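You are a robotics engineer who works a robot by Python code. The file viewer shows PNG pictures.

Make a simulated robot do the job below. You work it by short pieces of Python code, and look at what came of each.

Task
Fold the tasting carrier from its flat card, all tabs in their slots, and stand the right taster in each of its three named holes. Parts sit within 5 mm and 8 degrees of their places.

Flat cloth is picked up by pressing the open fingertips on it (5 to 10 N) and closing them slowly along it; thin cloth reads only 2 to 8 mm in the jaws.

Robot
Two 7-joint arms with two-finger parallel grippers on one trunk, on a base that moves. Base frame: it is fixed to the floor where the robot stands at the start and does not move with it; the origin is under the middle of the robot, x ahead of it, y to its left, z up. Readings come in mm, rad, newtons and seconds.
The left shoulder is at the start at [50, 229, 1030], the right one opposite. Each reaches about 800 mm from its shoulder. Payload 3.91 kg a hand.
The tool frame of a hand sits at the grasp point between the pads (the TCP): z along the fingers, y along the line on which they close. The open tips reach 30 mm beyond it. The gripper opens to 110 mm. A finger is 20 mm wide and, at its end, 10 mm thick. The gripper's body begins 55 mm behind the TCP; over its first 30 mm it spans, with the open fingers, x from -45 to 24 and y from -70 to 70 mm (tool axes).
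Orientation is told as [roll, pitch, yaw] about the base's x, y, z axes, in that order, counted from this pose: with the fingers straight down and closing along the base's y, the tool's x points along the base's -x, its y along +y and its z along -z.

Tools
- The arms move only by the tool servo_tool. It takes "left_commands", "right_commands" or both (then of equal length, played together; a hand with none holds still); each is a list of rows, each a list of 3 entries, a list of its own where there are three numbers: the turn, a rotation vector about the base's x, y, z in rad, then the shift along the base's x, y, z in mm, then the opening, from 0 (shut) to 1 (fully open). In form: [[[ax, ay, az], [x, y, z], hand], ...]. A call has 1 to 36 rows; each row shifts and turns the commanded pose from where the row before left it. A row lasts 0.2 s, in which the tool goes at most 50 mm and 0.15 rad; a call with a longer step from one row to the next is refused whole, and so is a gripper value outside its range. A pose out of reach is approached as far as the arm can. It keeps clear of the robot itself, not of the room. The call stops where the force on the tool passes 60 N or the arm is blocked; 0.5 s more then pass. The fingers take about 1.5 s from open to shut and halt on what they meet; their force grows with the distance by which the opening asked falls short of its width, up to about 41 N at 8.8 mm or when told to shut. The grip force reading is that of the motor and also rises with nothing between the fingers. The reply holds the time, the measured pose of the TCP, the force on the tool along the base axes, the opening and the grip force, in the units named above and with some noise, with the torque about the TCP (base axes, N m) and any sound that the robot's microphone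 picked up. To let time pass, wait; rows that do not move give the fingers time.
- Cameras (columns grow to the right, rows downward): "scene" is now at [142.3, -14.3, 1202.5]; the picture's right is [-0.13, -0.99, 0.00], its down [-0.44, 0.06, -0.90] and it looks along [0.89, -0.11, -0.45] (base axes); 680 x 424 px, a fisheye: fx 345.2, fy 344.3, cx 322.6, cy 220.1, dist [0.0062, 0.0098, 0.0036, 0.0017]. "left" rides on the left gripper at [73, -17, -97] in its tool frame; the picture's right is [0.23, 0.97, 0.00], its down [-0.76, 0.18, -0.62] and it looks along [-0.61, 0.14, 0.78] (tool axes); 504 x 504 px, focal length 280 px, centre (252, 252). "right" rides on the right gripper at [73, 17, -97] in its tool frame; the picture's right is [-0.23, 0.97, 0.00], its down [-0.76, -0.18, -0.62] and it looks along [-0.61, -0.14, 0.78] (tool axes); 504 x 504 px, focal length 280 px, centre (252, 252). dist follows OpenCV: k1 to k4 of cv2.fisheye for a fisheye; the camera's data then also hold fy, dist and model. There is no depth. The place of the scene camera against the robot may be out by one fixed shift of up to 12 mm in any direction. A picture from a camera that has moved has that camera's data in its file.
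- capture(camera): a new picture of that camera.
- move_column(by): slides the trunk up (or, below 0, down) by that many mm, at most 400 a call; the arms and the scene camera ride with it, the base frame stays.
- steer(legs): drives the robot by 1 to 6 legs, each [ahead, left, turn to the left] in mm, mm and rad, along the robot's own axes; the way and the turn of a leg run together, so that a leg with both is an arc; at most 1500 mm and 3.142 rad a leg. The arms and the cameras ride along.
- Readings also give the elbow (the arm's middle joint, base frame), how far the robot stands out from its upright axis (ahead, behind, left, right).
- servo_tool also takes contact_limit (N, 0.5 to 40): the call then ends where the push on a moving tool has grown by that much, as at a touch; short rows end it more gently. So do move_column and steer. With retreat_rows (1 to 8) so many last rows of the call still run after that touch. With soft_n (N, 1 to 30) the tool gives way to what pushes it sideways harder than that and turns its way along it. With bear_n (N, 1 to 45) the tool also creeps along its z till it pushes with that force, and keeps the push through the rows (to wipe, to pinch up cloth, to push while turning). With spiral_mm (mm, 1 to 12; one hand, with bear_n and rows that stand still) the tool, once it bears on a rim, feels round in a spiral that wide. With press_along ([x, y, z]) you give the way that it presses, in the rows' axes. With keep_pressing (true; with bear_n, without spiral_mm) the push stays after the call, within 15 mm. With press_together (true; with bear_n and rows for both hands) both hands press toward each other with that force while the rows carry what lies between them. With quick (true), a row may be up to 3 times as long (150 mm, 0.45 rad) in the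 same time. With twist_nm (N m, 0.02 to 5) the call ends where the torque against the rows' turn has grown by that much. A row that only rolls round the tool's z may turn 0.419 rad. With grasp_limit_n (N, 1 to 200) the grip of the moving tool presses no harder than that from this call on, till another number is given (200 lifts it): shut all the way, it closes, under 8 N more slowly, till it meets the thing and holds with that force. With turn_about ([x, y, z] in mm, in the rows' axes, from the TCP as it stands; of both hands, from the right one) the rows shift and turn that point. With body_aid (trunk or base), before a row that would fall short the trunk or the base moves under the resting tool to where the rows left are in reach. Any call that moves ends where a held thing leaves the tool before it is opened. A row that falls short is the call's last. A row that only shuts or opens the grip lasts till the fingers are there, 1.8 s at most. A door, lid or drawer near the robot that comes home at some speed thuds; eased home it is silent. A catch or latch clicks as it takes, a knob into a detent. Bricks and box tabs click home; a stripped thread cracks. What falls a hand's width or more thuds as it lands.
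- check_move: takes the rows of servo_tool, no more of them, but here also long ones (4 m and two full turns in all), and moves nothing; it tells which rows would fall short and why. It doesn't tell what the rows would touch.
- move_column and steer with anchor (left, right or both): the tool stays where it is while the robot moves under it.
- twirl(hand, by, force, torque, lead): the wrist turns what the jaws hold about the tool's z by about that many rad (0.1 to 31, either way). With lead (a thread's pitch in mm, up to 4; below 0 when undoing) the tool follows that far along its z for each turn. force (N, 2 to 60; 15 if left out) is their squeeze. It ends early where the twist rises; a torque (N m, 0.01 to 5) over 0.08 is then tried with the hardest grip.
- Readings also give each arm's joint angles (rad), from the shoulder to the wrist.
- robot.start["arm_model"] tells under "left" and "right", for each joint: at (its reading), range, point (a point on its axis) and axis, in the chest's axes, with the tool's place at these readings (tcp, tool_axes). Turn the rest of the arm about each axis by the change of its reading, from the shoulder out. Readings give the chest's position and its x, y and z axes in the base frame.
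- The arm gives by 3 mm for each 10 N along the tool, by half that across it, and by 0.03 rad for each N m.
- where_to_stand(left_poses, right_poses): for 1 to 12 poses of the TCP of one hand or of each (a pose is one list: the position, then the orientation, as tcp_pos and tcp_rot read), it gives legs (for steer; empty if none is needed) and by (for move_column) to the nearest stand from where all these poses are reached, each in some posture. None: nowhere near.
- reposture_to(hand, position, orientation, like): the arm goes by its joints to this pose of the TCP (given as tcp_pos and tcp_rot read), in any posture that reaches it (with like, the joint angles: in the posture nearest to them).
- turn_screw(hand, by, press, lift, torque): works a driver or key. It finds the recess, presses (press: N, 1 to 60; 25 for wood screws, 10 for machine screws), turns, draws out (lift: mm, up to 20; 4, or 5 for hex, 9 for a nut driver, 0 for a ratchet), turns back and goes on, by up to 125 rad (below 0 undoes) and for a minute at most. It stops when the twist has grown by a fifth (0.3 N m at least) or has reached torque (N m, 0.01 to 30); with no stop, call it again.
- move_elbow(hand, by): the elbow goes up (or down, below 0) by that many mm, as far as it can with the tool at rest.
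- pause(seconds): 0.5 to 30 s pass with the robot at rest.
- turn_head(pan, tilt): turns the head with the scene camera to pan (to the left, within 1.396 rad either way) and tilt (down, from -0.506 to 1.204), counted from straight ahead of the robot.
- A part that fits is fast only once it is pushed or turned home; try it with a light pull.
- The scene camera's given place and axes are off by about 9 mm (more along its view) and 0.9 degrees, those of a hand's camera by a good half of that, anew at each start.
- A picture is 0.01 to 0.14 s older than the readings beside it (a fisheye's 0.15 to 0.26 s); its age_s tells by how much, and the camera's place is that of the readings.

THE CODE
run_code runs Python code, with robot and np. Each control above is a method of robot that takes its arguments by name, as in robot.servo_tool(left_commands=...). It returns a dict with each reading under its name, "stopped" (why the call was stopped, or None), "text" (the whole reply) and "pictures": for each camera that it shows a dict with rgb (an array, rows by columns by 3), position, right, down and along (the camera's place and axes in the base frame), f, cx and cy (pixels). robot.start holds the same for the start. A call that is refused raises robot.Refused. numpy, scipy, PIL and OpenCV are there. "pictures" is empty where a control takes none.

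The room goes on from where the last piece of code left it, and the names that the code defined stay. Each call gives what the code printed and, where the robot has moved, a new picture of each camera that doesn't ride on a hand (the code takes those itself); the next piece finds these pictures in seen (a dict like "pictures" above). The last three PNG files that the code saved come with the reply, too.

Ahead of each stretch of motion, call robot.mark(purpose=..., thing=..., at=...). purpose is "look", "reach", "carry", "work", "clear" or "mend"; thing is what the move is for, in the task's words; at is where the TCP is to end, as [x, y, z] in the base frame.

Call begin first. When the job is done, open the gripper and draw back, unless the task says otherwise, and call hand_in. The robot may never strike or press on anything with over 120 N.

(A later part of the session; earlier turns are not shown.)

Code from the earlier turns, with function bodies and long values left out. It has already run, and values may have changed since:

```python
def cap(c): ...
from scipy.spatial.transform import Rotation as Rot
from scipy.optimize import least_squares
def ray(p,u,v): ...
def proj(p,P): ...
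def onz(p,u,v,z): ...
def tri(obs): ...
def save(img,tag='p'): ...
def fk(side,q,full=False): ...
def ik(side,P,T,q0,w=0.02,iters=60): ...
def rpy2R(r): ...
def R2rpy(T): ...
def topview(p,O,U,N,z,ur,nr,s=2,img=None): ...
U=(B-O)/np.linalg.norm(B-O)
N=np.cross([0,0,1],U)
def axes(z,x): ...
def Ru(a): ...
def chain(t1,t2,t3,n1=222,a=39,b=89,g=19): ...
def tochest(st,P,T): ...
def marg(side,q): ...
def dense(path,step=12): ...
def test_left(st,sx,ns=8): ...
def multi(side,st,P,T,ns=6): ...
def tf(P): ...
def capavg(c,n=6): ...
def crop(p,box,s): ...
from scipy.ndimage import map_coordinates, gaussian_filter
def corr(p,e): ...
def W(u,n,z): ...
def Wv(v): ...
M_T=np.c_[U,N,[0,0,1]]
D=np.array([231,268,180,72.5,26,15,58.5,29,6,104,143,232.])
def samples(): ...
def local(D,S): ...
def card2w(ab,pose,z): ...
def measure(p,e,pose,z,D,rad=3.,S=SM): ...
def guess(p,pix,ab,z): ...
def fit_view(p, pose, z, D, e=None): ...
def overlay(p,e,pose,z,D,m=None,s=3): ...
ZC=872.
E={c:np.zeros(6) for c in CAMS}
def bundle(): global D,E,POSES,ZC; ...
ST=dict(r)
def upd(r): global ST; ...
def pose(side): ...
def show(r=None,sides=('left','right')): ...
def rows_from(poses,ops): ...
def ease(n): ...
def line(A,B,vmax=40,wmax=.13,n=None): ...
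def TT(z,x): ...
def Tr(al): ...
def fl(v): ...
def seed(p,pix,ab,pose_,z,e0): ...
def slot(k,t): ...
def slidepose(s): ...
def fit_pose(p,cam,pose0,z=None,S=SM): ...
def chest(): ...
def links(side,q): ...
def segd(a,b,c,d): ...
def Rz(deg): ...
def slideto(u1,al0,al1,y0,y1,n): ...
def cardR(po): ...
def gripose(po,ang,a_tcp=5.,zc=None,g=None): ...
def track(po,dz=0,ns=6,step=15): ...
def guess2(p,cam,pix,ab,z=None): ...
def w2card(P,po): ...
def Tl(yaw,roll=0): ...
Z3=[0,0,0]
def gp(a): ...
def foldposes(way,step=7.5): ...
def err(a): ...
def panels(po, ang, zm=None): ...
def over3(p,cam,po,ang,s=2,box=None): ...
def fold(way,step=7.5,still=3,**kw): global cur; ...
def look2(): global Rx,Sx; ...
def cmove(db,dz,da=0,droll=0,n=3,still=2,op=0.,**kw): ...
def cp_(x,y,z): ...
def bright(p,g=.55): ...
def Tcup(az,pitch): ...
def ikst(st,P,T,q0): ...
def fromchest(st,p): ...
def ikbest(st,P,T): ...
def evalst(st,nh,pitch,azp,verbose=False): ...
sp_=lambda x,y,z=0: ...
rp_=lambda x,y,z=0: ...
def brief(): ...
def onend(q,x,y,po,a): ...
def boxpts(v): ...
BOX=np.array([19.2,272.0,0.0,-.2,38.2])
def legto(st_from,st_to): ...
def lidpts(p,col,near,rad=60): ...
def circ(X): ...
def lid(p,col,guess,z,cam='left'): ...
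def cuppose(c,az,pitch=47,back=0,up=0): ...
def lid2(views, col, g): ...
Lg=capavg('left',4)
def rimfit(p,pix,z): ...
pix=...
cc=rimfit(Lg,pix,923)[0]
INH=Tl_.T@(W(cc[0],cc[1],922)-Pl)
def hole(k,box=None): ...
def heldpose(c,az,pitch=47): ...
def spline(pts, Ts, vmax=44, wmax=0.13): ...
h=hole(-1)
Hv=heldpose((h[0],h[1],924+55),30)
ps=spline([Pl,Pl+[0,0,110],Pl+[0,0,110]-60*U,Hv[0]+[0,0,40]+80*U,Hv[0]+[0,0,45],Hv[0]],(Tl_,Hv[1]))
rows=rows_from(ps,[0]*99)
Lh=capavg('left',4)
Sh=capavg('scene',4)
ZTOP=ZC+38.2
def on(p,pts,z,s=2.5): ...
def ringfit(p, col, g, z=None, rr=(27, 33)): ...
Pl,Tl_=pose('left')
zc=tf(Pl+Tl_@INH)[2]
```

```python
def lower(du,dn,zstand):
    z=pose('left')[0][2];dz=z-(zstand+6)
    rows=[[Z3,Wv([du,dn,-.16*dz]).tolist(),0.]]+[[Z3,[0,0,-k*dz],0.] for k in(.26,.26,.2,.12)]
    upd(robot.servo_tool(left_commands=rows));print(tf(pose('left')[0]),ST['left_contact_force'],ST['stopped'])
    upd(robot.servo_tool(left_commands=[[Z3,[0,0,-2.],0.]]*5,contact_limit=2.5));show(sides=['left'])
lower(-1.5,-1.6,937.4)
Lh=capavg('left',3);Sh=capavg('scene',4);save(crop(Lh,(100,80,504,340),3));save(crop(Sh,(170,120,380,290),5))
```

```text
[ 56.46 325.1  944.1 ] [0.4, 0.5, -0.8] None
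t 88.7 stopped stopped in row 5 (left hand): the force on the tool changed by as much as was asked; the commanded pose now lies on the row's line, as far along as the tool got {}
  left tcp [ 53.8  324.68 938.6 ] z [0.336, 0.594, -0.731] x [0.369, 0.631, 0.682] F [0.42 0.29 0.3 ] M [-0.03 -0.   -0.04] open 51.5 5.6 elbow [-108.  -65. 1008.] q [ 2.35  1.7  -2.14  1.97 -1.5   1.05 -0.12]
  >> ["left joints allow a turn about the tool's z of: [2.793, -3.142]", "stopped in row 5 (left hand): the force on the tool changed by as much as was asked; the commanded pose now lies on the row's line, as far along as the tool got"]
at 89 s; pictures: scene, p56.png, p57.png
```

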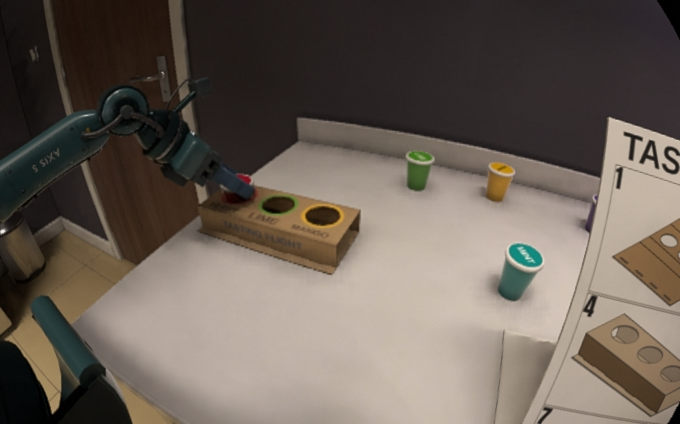

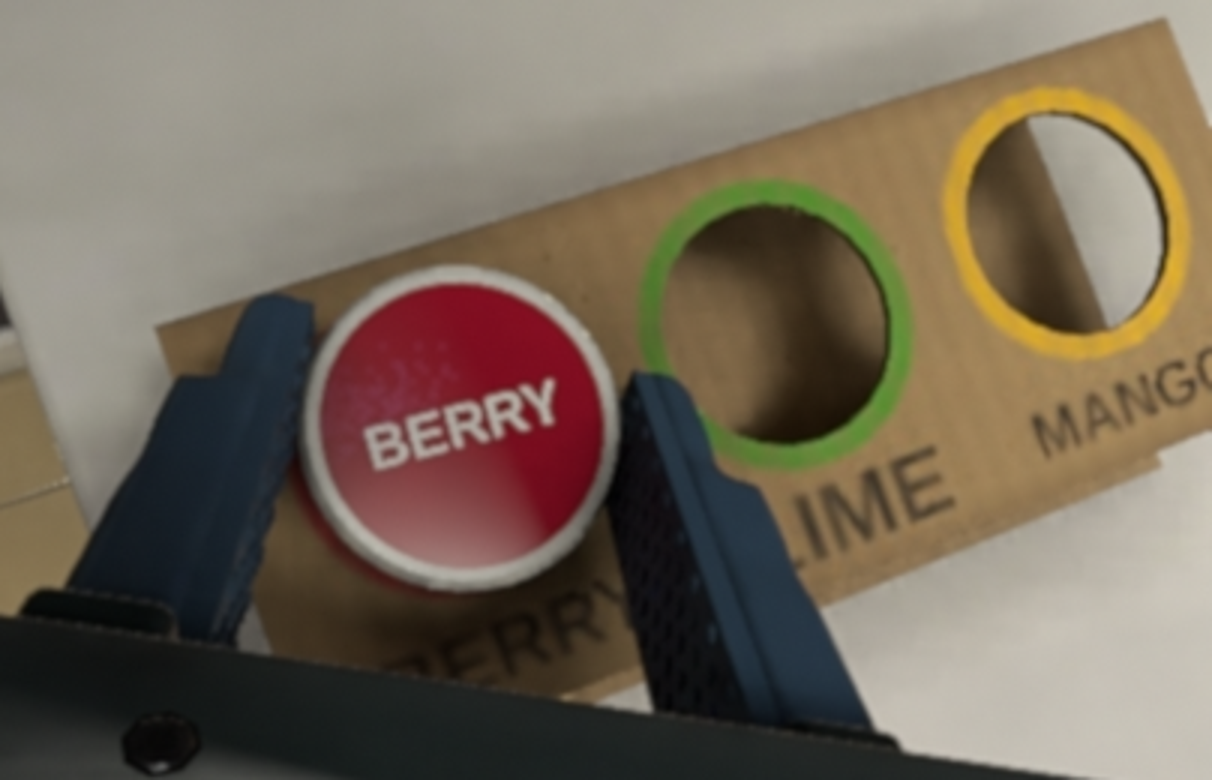

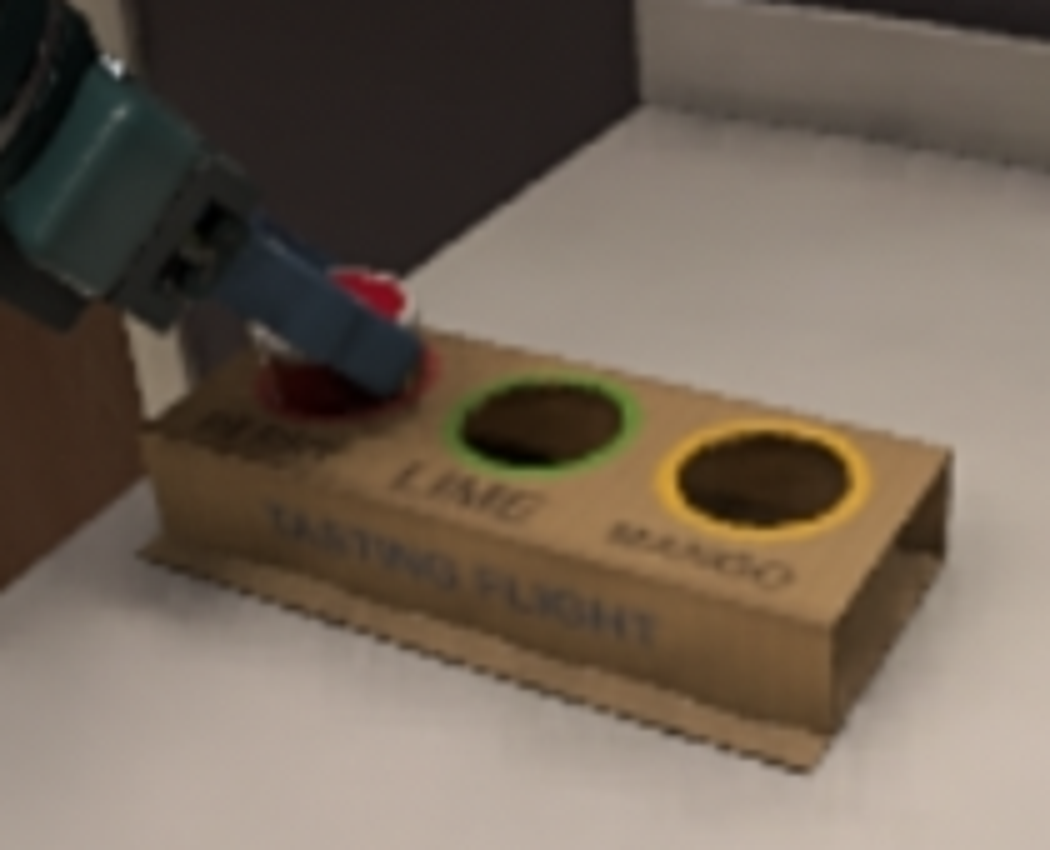

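```python
Pl,Tl_=pose('left')
robot.mark(purpose='clear',thing='BERRY taster',at=fl(Pl+[0,0,40]))
r=upd(robot.servo_tool(left_commands=[[Z3,Z3,.6],[Z3,[0,0,12],.6],[Z3,[0,0,26],.62]]))
Lc=cap('left')
AZ=22;gc=(299.3,557.7,921.5);Pre=cuppose(gc,AZ,back=42)
Pl,Tl_=pose('left')
ps=spline([Pl,Pl+[0,0,25]+30*U+20*N,Pre[0]-45*Pre[1][:,2],Pre[0]],(Tl_,Pre[1]))
robot.mark(purpose='reach',thing='LIME taster',at=fl(cuppose(gc,AZ)[0]))
rows=rows_from(ps,[.72]*99)+[[Z3,Z3,.72]];print(robot.check_move(left_commands=rows)['text'])
r=upd(robot.servo_tool(left_commands=rows));show(sides=['left'])
Lr=capavg('left',4);save(crop(Lc,(100,80,504,340),3));save(crop(Lr,(0,0,504,400),2))
print(lid(Lr,'green',gc[:2],924))
```

```text
every row is in reach
t 93.7 stopped None {}
  left tcp [282.29 518.32 967.1 ] z [0.254, 0.633, -0.732] x [0.277, 0.677, 0.682] F [-0.1  -0.26 -0.9 ] M [-0.03  0.01 -0.02] open 79.2 0.0 elbow [  52.  159. 1140.] q [ 2.03  0.66 -2.09  1.38 -1.5   0.74  0.49]
  >> ["left joints allow a turn about the tool's z of: [3.491, -2.618]"]
(array([297.87, 556.46,  21.42]), np.float64(0.1379005499112811))
at 94 s; pictures: scene, p58.png, p59.png
```

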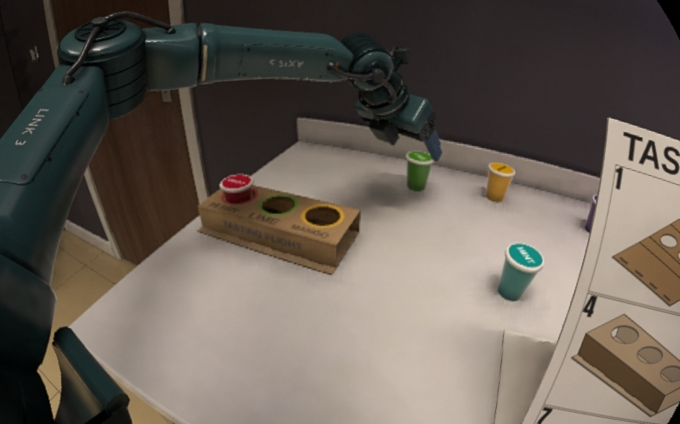

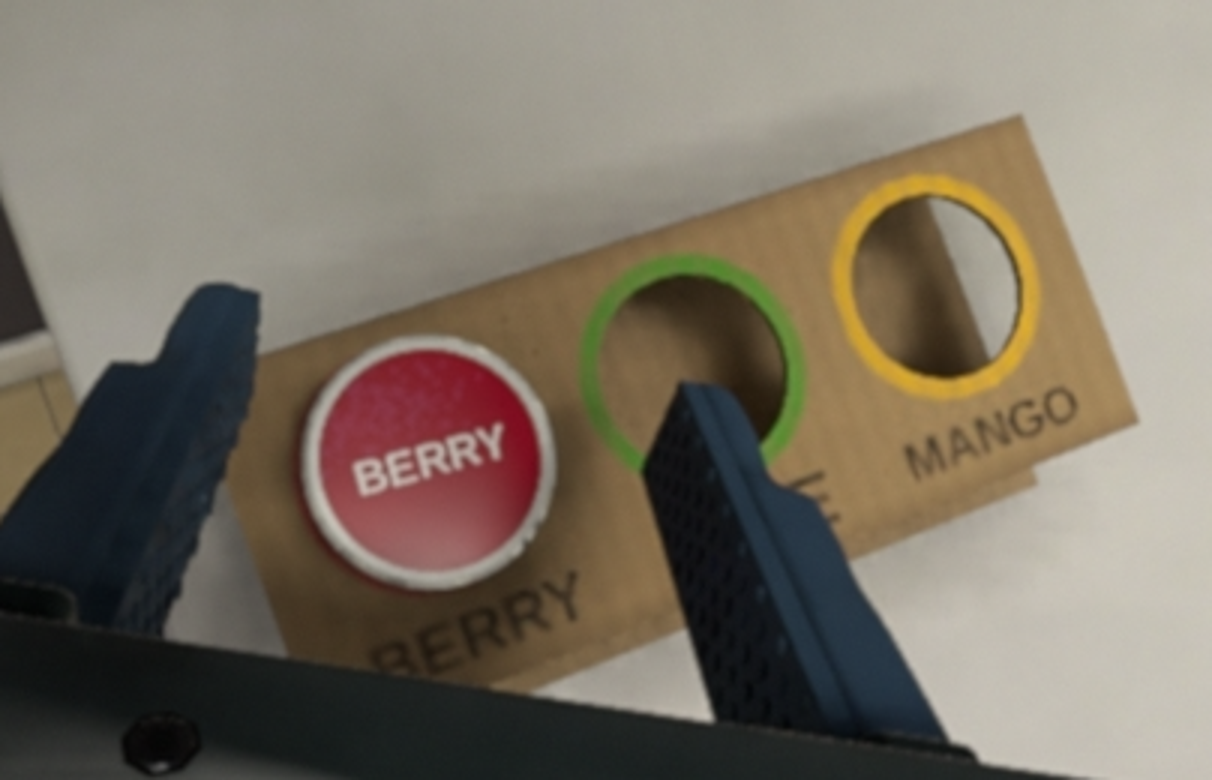

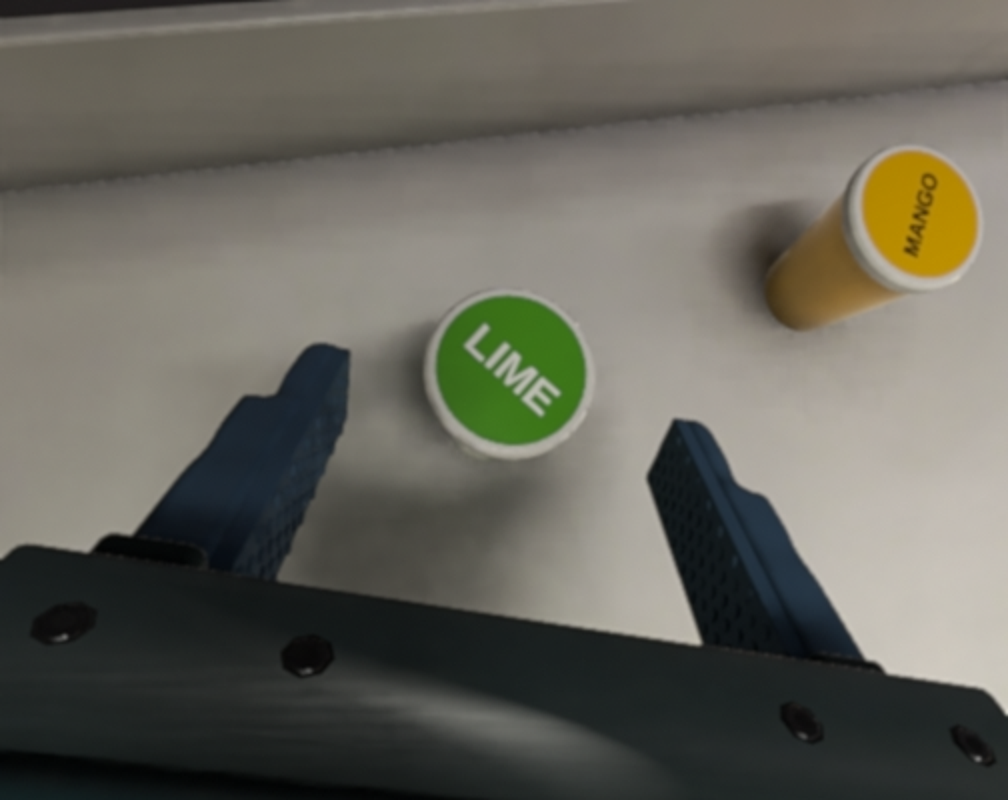

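```python
print('yellow',lid(Lr,'yellow',(452,588),924))
def grip(c,az):
    G=cuppose(c,az);ps=line(pose('left'),G,n=4)
    upd(robot.servo_tool(left_commands=rows_from(ps,[.72,.7,.66,.62])))
    upd(robot.servo_tool(left_commands=[[Z3,Z3,0.]]*3,grasp_limit_n=8));show(sides=['left'])
    return 48<ST['left_opening']<55
ok=grip((297.9,556.5,921.5),AZ);ZG=pose('left')[0][2]
Lg=cap('left');save(crop(Lg,(100,80,400,340),2))
INH=np.array([-.3,0,19.])
if ok:
    Pl,Tl_=pose('left');h=np.array([133.6,337.9]);Hv=heldpose((h[0],h[1],924+55),45)
    ps=spline([Pl,Pl+[0,0,110],Hv[0]+[0,0,40]+40*U+50*N,Hv[0]+[0,0,30],Hv[0]],(Tl_,Hv[1]),vmax=40)
    rows=rows_from(ps,[0]*99);c=robot.check_move(left_commands=rows+rows_from(line(Hv,heldpose((h[0],h[1],924),45)),[0]*9));print(c['text'])
    if 'every row' in c['text']:
        robot.mark(purpose='carry',thing='LIME taster',at=fl(heldpose((h[0],h[1],924),45)[0]))
        r=upd(robot.servo_tool(left_commands=rows+[[Z3,Z3,0.]]*2));show(sides=['left'])
        Lh=capavg('left',4);Sh=capavg('scene',4);save(crop(Lh,(0,0,504,400),2.5));save(crop(Sh,(170,120,380,290),5))
```

```text
yellow (array([450.25, 585.52,  21.65]), np.float64(0.14834858207996504))
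t 97.1 stopped None {}
  left tcp [294.65 544.71 934.8 ] z [0.255, 0.631, -0.733] x [0.276, 0.679, 0.68] F [ 0.54  0.02 -0.1 ] M [-0.01 -0.03 -0.01] open 51.5 8.9 elbow [  77.  183. 1116.] q [ 1.93  0.58 -2.07  1.23 -1.48  0.7   0.44]
  >> ["left joints allow a turn about the tool's z of: [3.316, -2.618]"]
every row is in reach
t 100.2 stopped None {}
  left tcp [124.23 330.67 996.  ] z [0.483, 0.48, -0.732] x [0.516, 0.52, 0.681] F [ 0.95  0.31 -1.6 ] M [ 0.01 -0.03  0.  ] open 51.5 8.4 elbow [-100.  -15. 1054.] q [ 2.2   1.5  -1.9   1.91 -1.25  1.11 -0.25]
  >> ["left joints allow a turn about the tool's z of: [2.618, -3.142]"]
at 100 s; pictures: scene, p60.png, p61.png, p62.png
```

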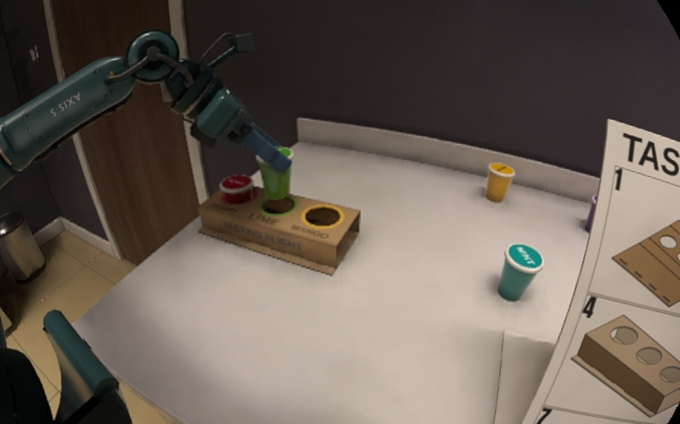

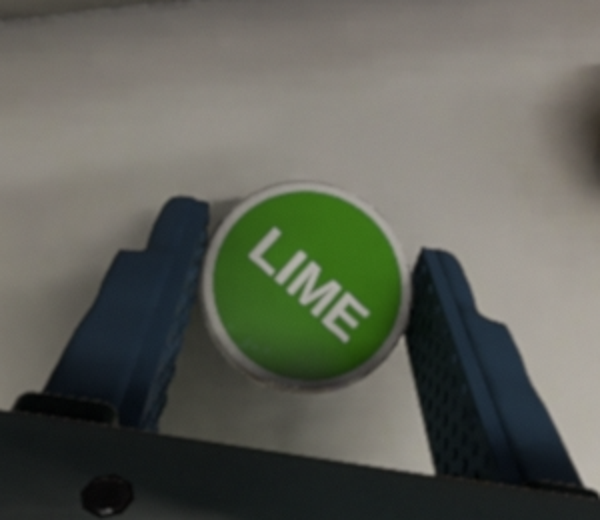

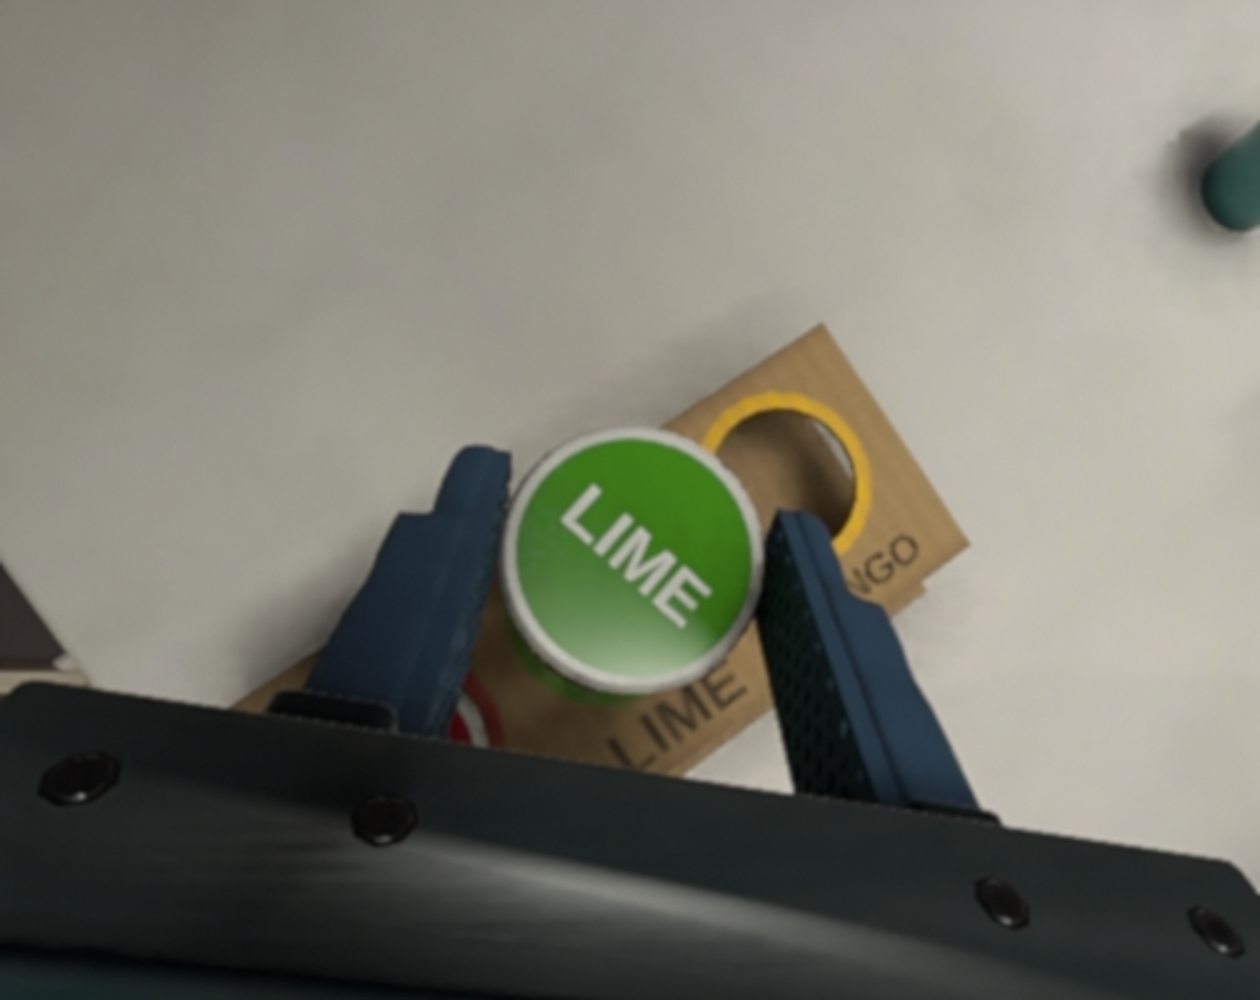

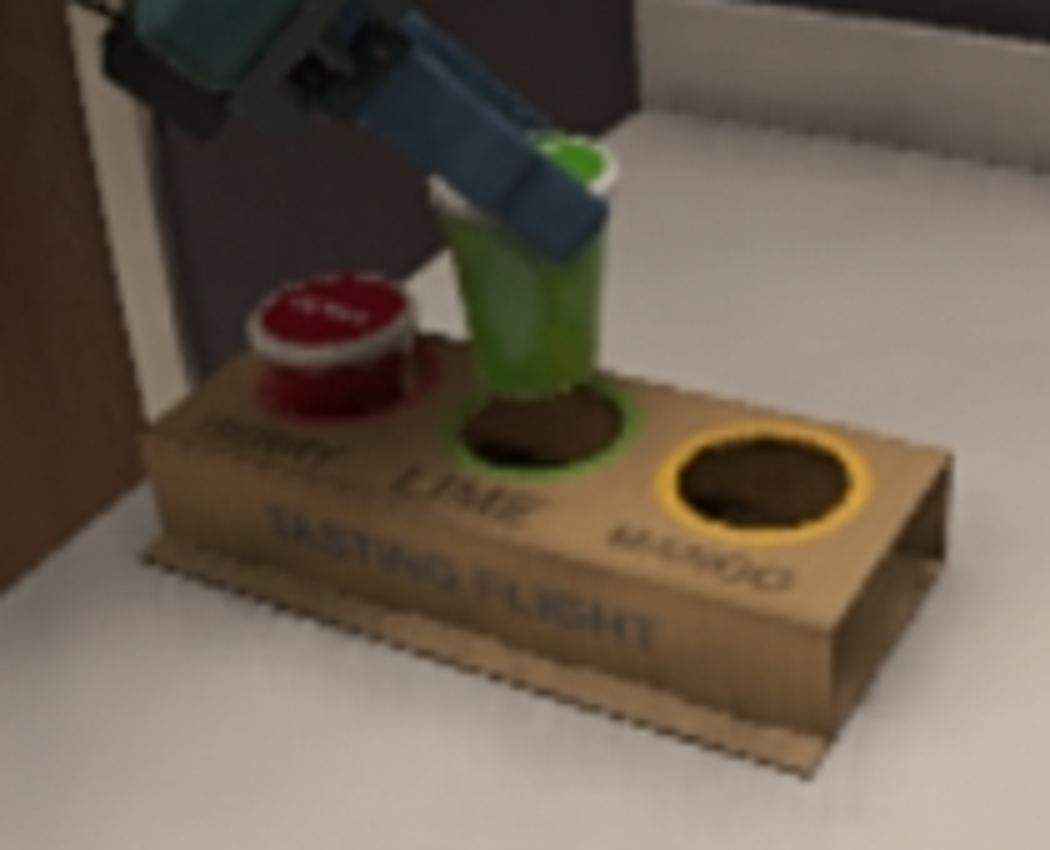

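```python
y=ringfit(Lh,'yellow',(205.8,338));print('yellow',y)
print('corners',on(Lh,[(822,323),(970,545)],ZTOP),'far edge',on(Lh,[(232,707),(310,657),(668,424)],ZTOP))
print('green arc',on(Lh,[(512,637),(525,667),(555,693),(600,704)],ZTOP))
Pl,Tl_=pose('left');zc=tf(Pl+Tl_@INH)[2]
cc,res=circ(on(Lh,[(635,426),(720,456),(760,520),(762,600),(718,669),(640,695),(560,672),(514,612),(502,552),(524,482),(570,443)],zc));print('held',tf(Pl+Tl_@INH),cc,res)
tgt=y[0][:2]-[72.2,.1];d=tgt-cc[:2];print(tgt,d)
if np.linalg.norm(d)<6:
    lower(d[0],d[1],ZG+2)
    Lh=capavg('left',3);Sh=capavg('scene',4);save(crop(Lh,(60,80,464,340),3));save(crop(Sh,(170,120,380,290),5))
```

```text
yellow (array([204.86, 337.87,  29.79]), 43, np.float64(0.02))
corners [[247.57 374.69]
 [247.52 285.39]] far edge [[ 29.61 373.88]
 [ 54.36 373.78]
 [183.22 374.24]]
green arc [[104.71 346.09]
 [102.77 336.46]
 [105.67 324.88]
 [114.89 314.27]]
held [133.24 339.64 981.88] [131.16 340.28  26.  ] 0.18918556641441242
[132.66 337.77] [ 1.5  -2.51]
[126.81 325.58 942.3 ] [0.0, -0.5, -0.7] None
t 103.0 stopped stopped in row 4 (left hand): the force on the tool changed by as much as was asked; the commanded pose now lies on the row's line, as far along as the tool got {}
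  left tcp [125.74 326.53 937.2 ] z [0.483, 0.48, -0.732] x [0.515, 0.521, 0.681] F [-0.1   0.72 -0.1 ] M [-0.02 -0.03 -0.01] open 51.5 8.8 elbow [-103.  -31. 1040.] q [ 2.08  1.55 -1.95  1.98 -1.31  0.97 -0.28]
  >> ["left joints allow a turn about the tool's z of: [2.618, -3.142]", "stopped in row 4 (left hand): the force on the tool changed by as much as was asked; the commanded pose now lies on the row's line, as far along as the tool got"]
at 103 s; pictures: scene, p63.png, p64.png
```

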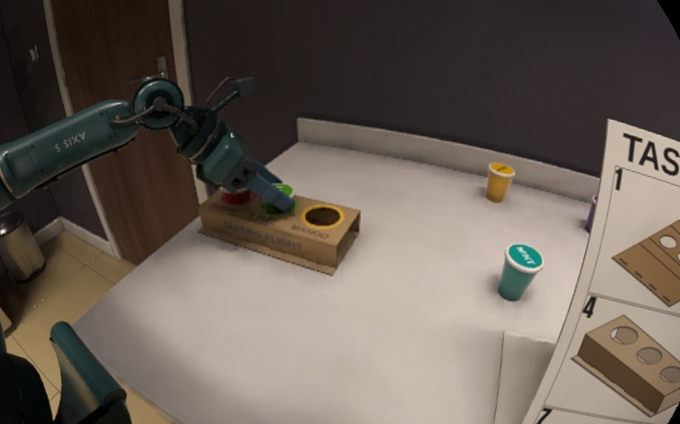

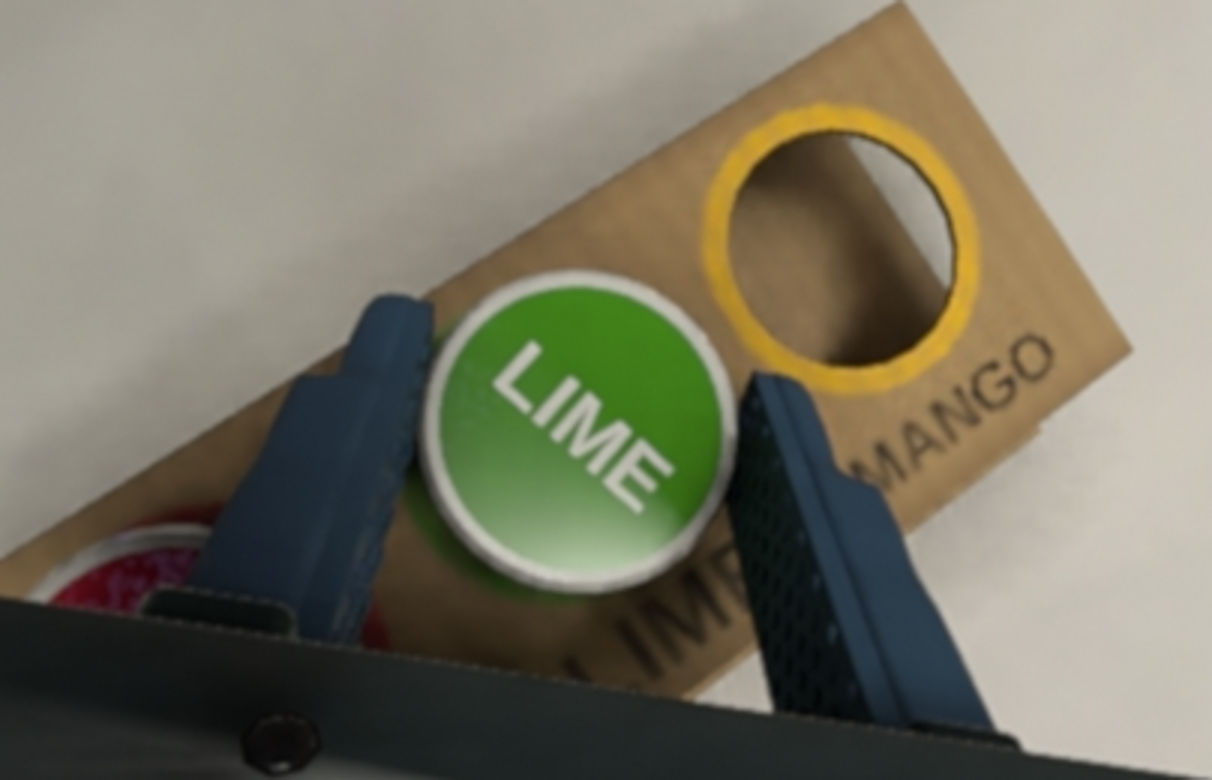

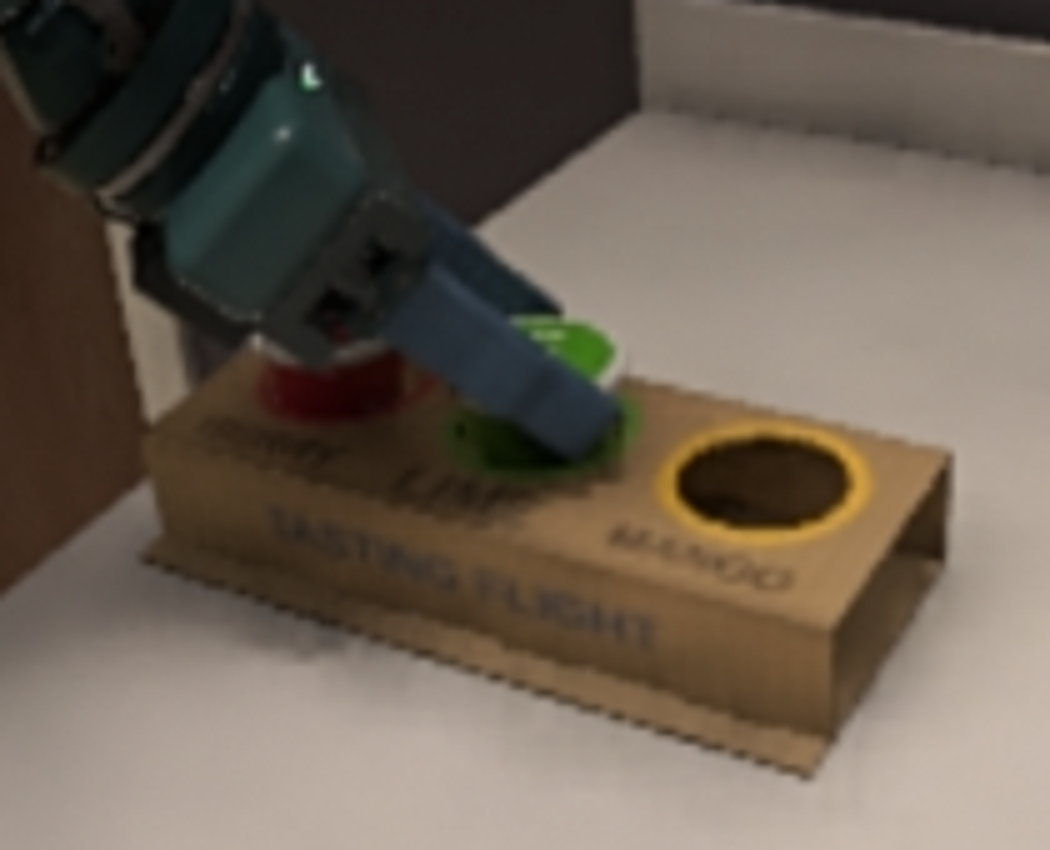

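```python
Pl,Tl_=pose('left')
robot.mark(purpose='clear',thing='LIME taster',at=fl(Pl+[0,0,40]))
r=upd(robot.servo_tool(left_commands=[[Z3,Z3,.57],[Z3,[0,0,12],.57],[Z3,[0,0,26],.6]]))
Lc=cap('left')
AZ=24;gc=(450.3,585.7,921.5);Pre=cuppose(gc,AZ,back=42)
Pl,Tl_=pose('left')
ps=spline([Pl,Pl+[0,0,25]+35*U+25*N,Pre[0]-45*Pre[1][:,2],Pre[0]],(Tl_,Pre[1]))
robot.mark(purpose='reach',thing='MANGO taster',at=fl(cuppose(gc,AZ)[0]))
rows=rows_from(ps,[.72]*99)+[[Z3,Z3,.72]];c=robot.check_move(left_commands=rows+rows_from(line(Pre,cuppose(gc,AZ),n=4),[.7]*9));print(c['text'])
if 'every row' in c['text']:
    r=upd(robot.servo_tool(left_commands=rows));show(sides=['left'])
    Lr=capavg('left',4);save(crop(Lc,(60,80,464,340),3));save(crop(Lr,(0,0,504,400),2))
    print(lid(Lr,'yellow',gc[:2],924))
```

```text
every row is in reach
t 107.6 stopped None {}
  left tcp [432.84 548.38 966.  ] z [0.274, 0.626, -0.73] x [0.3, 0.666, 0.683] F [-0.09 -0.04 -0.1 ] M [ 0.04 -0.01 -0.01] open 79.7 0.1 elbow [ 179.  206. 1113.] q [ 1.85  0.24 -1.89  0.98 -1.56  0.84  0.52]
  >> ["left joints allow a turn about the tool's z of: [3.491, -2.443]"]
(array([450.66, 585.71,  21.88]), np.float64(0.14403077208277892))
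at 108 s; pictures: scene, p65.png, p66.png
```

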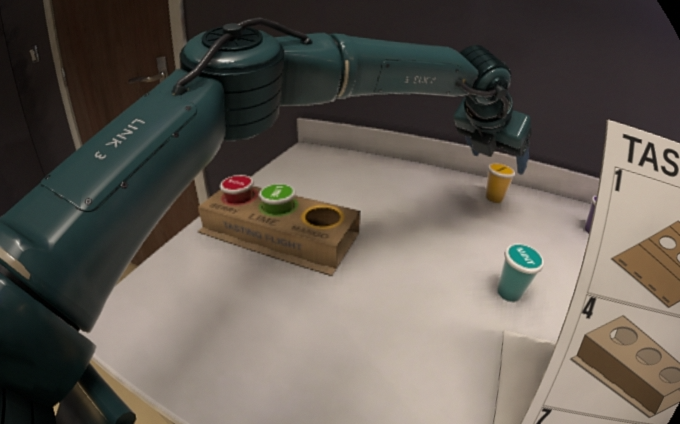

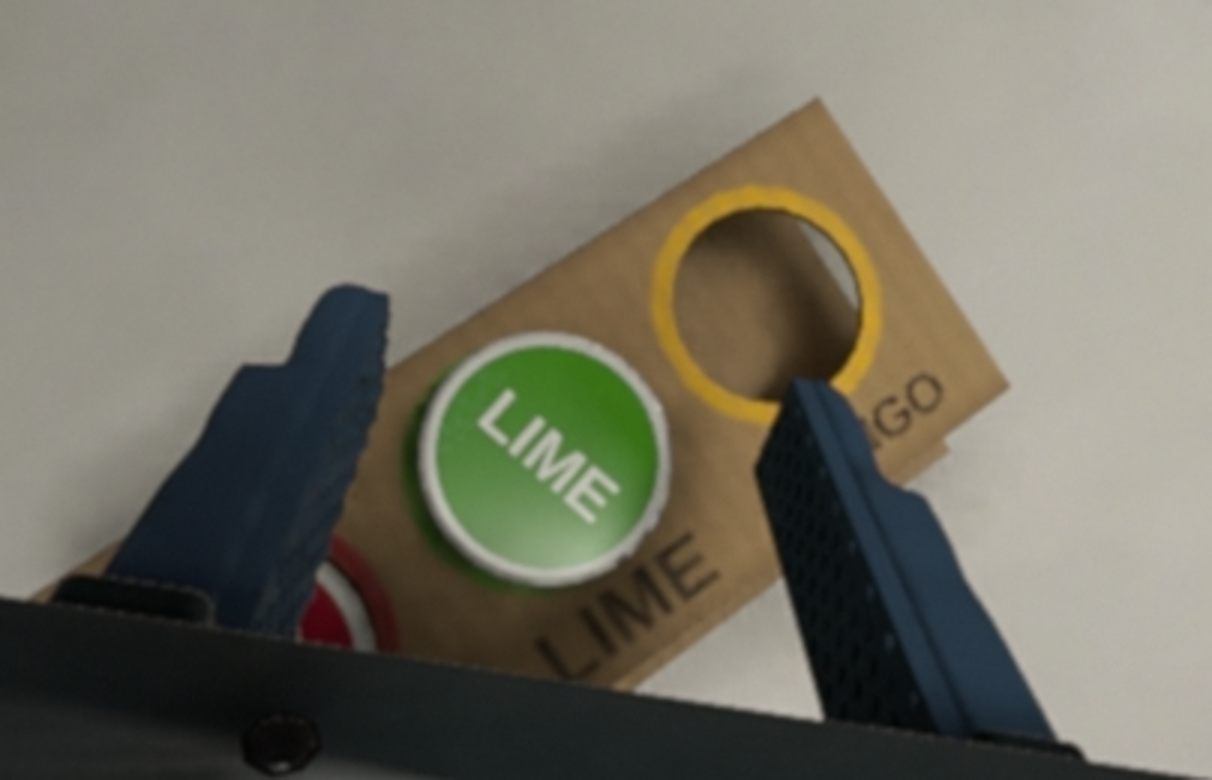

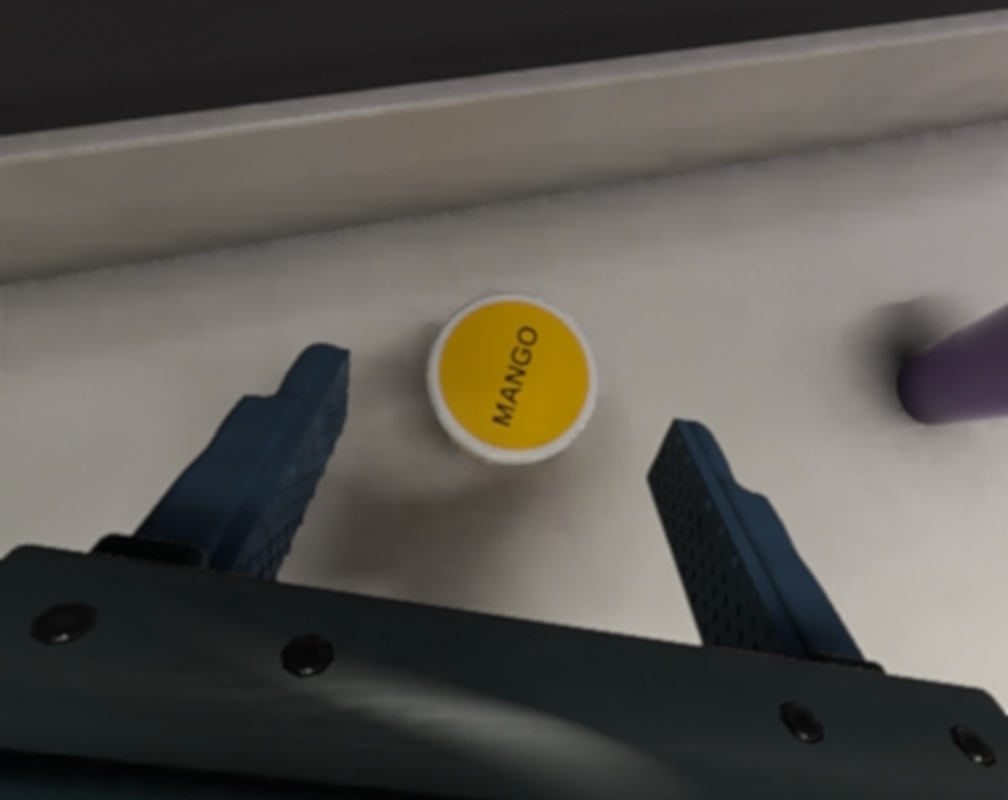

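```python
ok=grip((450.6,585.7,921.5),AZ);ZG=pose('left')[0][2]
Lg=cap('left');save(crop(Lg,(100,80,400,340),2))
if ok:
    Pl,Tl_=pose('left');h=np.array([205.3,337.9]);Hv=heldpose((h[0],h[1],924+55),45)
    ps=spline([Pl,Pl+[0,0,100]-10*N,Hv[0]+[0,0,40]+50*U+50*N,Hv[0]+[0,0,30],Hv[0]],(Tl_,Hv[1]),vmax=40)
    rows=rows_from(ps,[0]*99);c=robot.check_move(left_commands=rows+rows_from(line(Hv,heldpose((h[0],h[1],924),45)),[0]*9));print(c['text'])
    if 'every row' in c['text']:
        robot.mark(purpose='carry',thing='MANGO taster',at=fl(heldpose((h[0],h[1],924),45)[0]))
        r=upd(robot.servo_tool(left_commands=rows+[[Z3,Z3,0.]]*2));show(sides=['left'])
        Lh=capavg('left',4);Sh=capavg('scene',4);save(crop(Lh,(0,0,504,400),2.5));save(crop(Sh,(170,120,380,290),5))
```

```text
t 110.8 stopped None {}
  left tcp [445.61 573.85 936.6 ] z [0.278, 0.625, -0.73] x [0.297, 0.667, 0.684] F [ 0.18  0.08 -0.6 ] M [-0.01  0.04 -0.01] open 51.2 10.4 elbow [ 211.  217. 1083.] q [ 1.75  0.15 -1.86  0.77 -1.53  0.81  0.41]
  >> ["left joints allow a turn about the tool's z of: [3.316, -2.618]"]
every row is in reach
t 113.9 stopped None {}
  left tcp [195.71 330.34 992.9 ] z [0.481, 0.481, -0.733] x [0.518, 0.519, 0.68] F [ 0.46  0.2  -0.7 ] M [0.02 0.01 0.  ] open 51.2 10.4 elbow [ -89.   18. 1072.] q [ 2.08  1.37 -1.8   2.02 -1.36  1.02  0.  ]
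  >> ["left joints allow a turn about the tool's z of: [2.967, -2.967]"]
at 114 s; pictures: scene, p67.png, p68.png, p69.png
```

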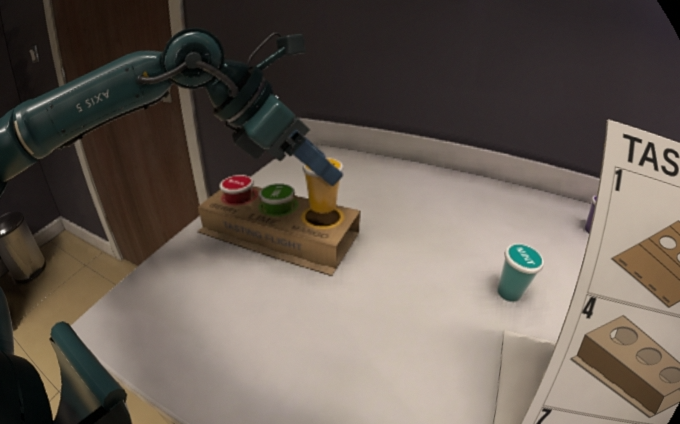

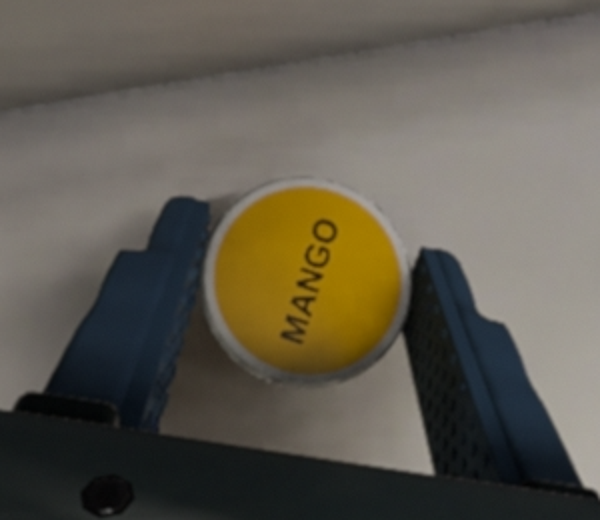

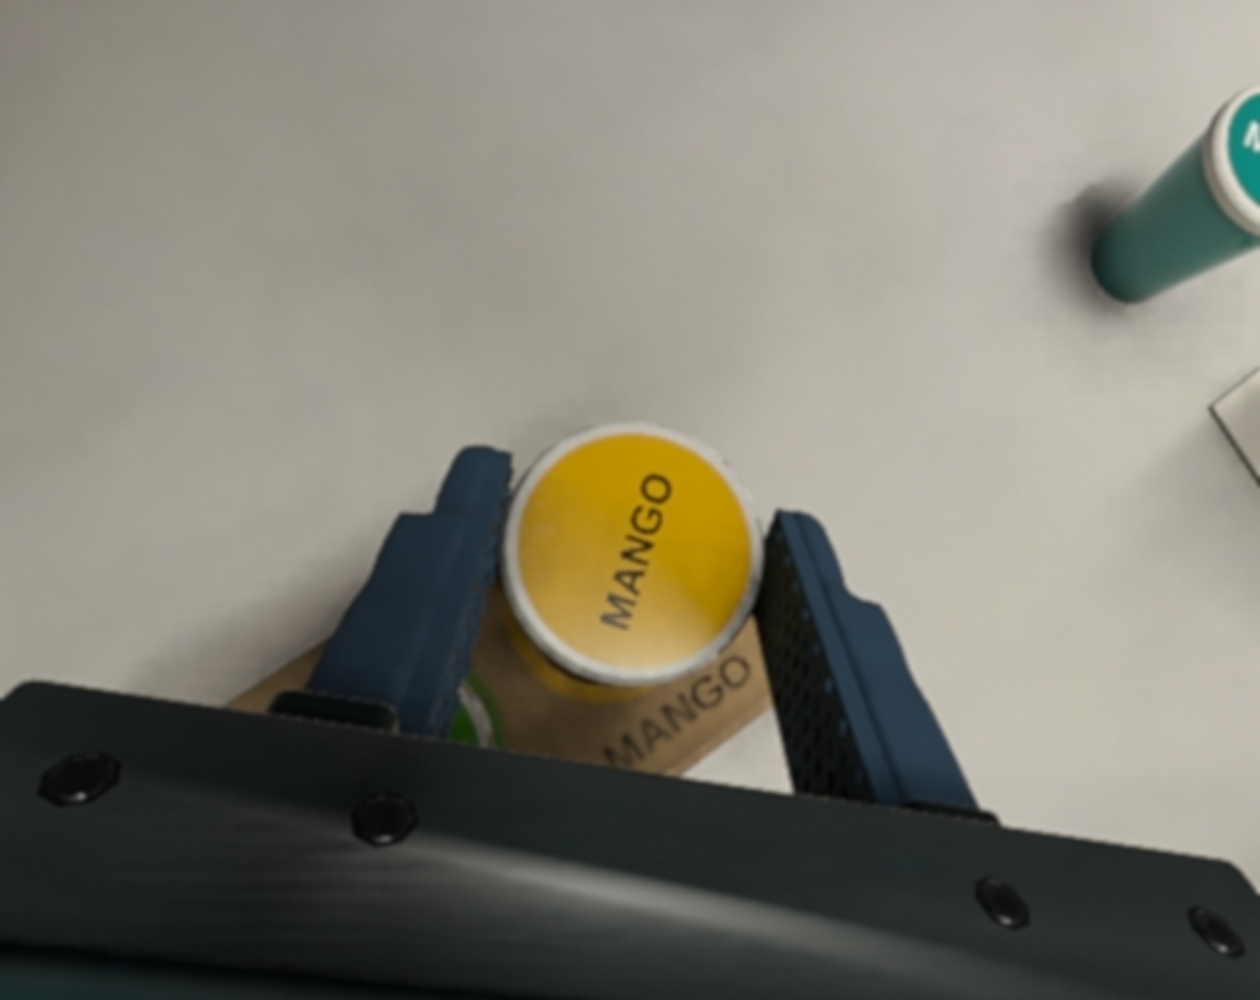

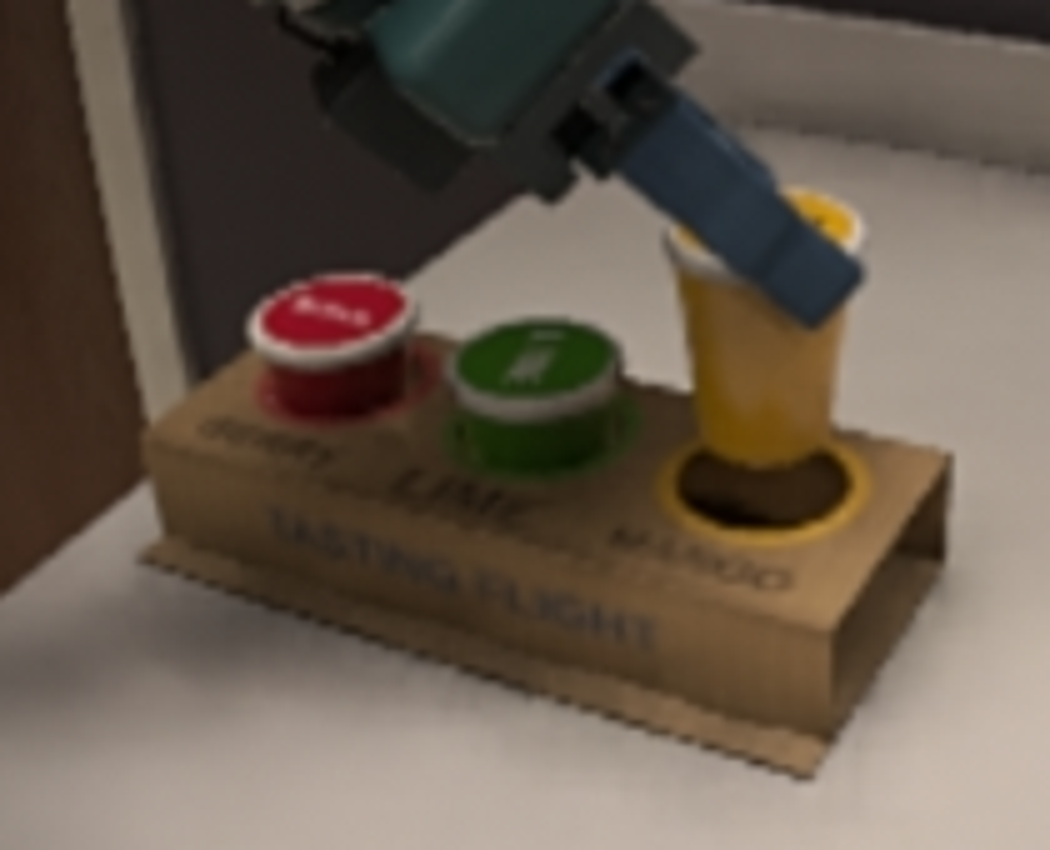

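```python
arc=on(Lh,[(507,625),(520,660),(550,690),(595,704),(630,700)],ZTOP);fe=on(Lh,[(228,707),(300,659),(328,642)],ZTOP)
print('arc',arc,'far edge',fe)
f=lambda v:np.r_[np.linalg.norm(arc-v,axis=1)-29.7,(fe[:,1].mean()-36.2-v[1])*2]
tgt=least_squares(f,[205,338]).x
Pl,Tl_=pose('left');zc=tf(Pl+Tl_@INH)[2]-.7
cc,res=circ(on(Lh,[(635,421),(720,451),(758,513),(761,594),(718,661),(640,687),(560,665),(515,606),(503,547),(524,478),(570,438)],zc));print('held',cc,res)
d=tgt-cc[:2];print(tgt,d)
if np.linalg.norm(d)<6:
    lower(d[0],d[1],ZG+2)
    Lh=capavg('left',3);Sh=capavg('scene',4);save(crop(Lh,(60,80,464,340),3));save(crop(Sh,(170,120,380,290),5))
```

```text
arc [[177.4  349.39]
 [174.6  338.68]
 [176.73 326.28]
 [185.26 315.07]
 [194.58 309.87]] far edge [[101.64 374.02]
 [124.46 374.27]
 [133.31 373.97]]
held [204.22 340.91  25.94] 0.16340767217321428
[204.38 337.84] [ 0.16 -3.08]
[195.5  326.85 945.  ] [-0.1, 0.7, -0.2] None
t 117.0 stopped stopped in row 5 (left hand): the force on the tool changed by as much as was asked; the commanded pose now lies on the row's line, as far along as the tool got {}
  left tcp [195.43 325.29 939.  ] z [0.481, 0.481, -0.733] x [0.518, 0.519, 0.68] F [-0.73  0.66  0.2 ] M [-0.02  0.05  0.  ] open 51.2 10.5 elbow [ -97.    8. 1053.] q [ 1.97  1.41 -1.85  2.08 -1.46  0.9   0.  ]
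  >> ["left joints allow a turn about the tool's z of: [2.967, -2.967]", "stopped in row 5 (left hand): the force on the tool changed by as much as was asked; the commanded pose now lies on the row's line, as far along as the tool got"]
at 117 s; pictures: scene, p70.png, p71.png
```

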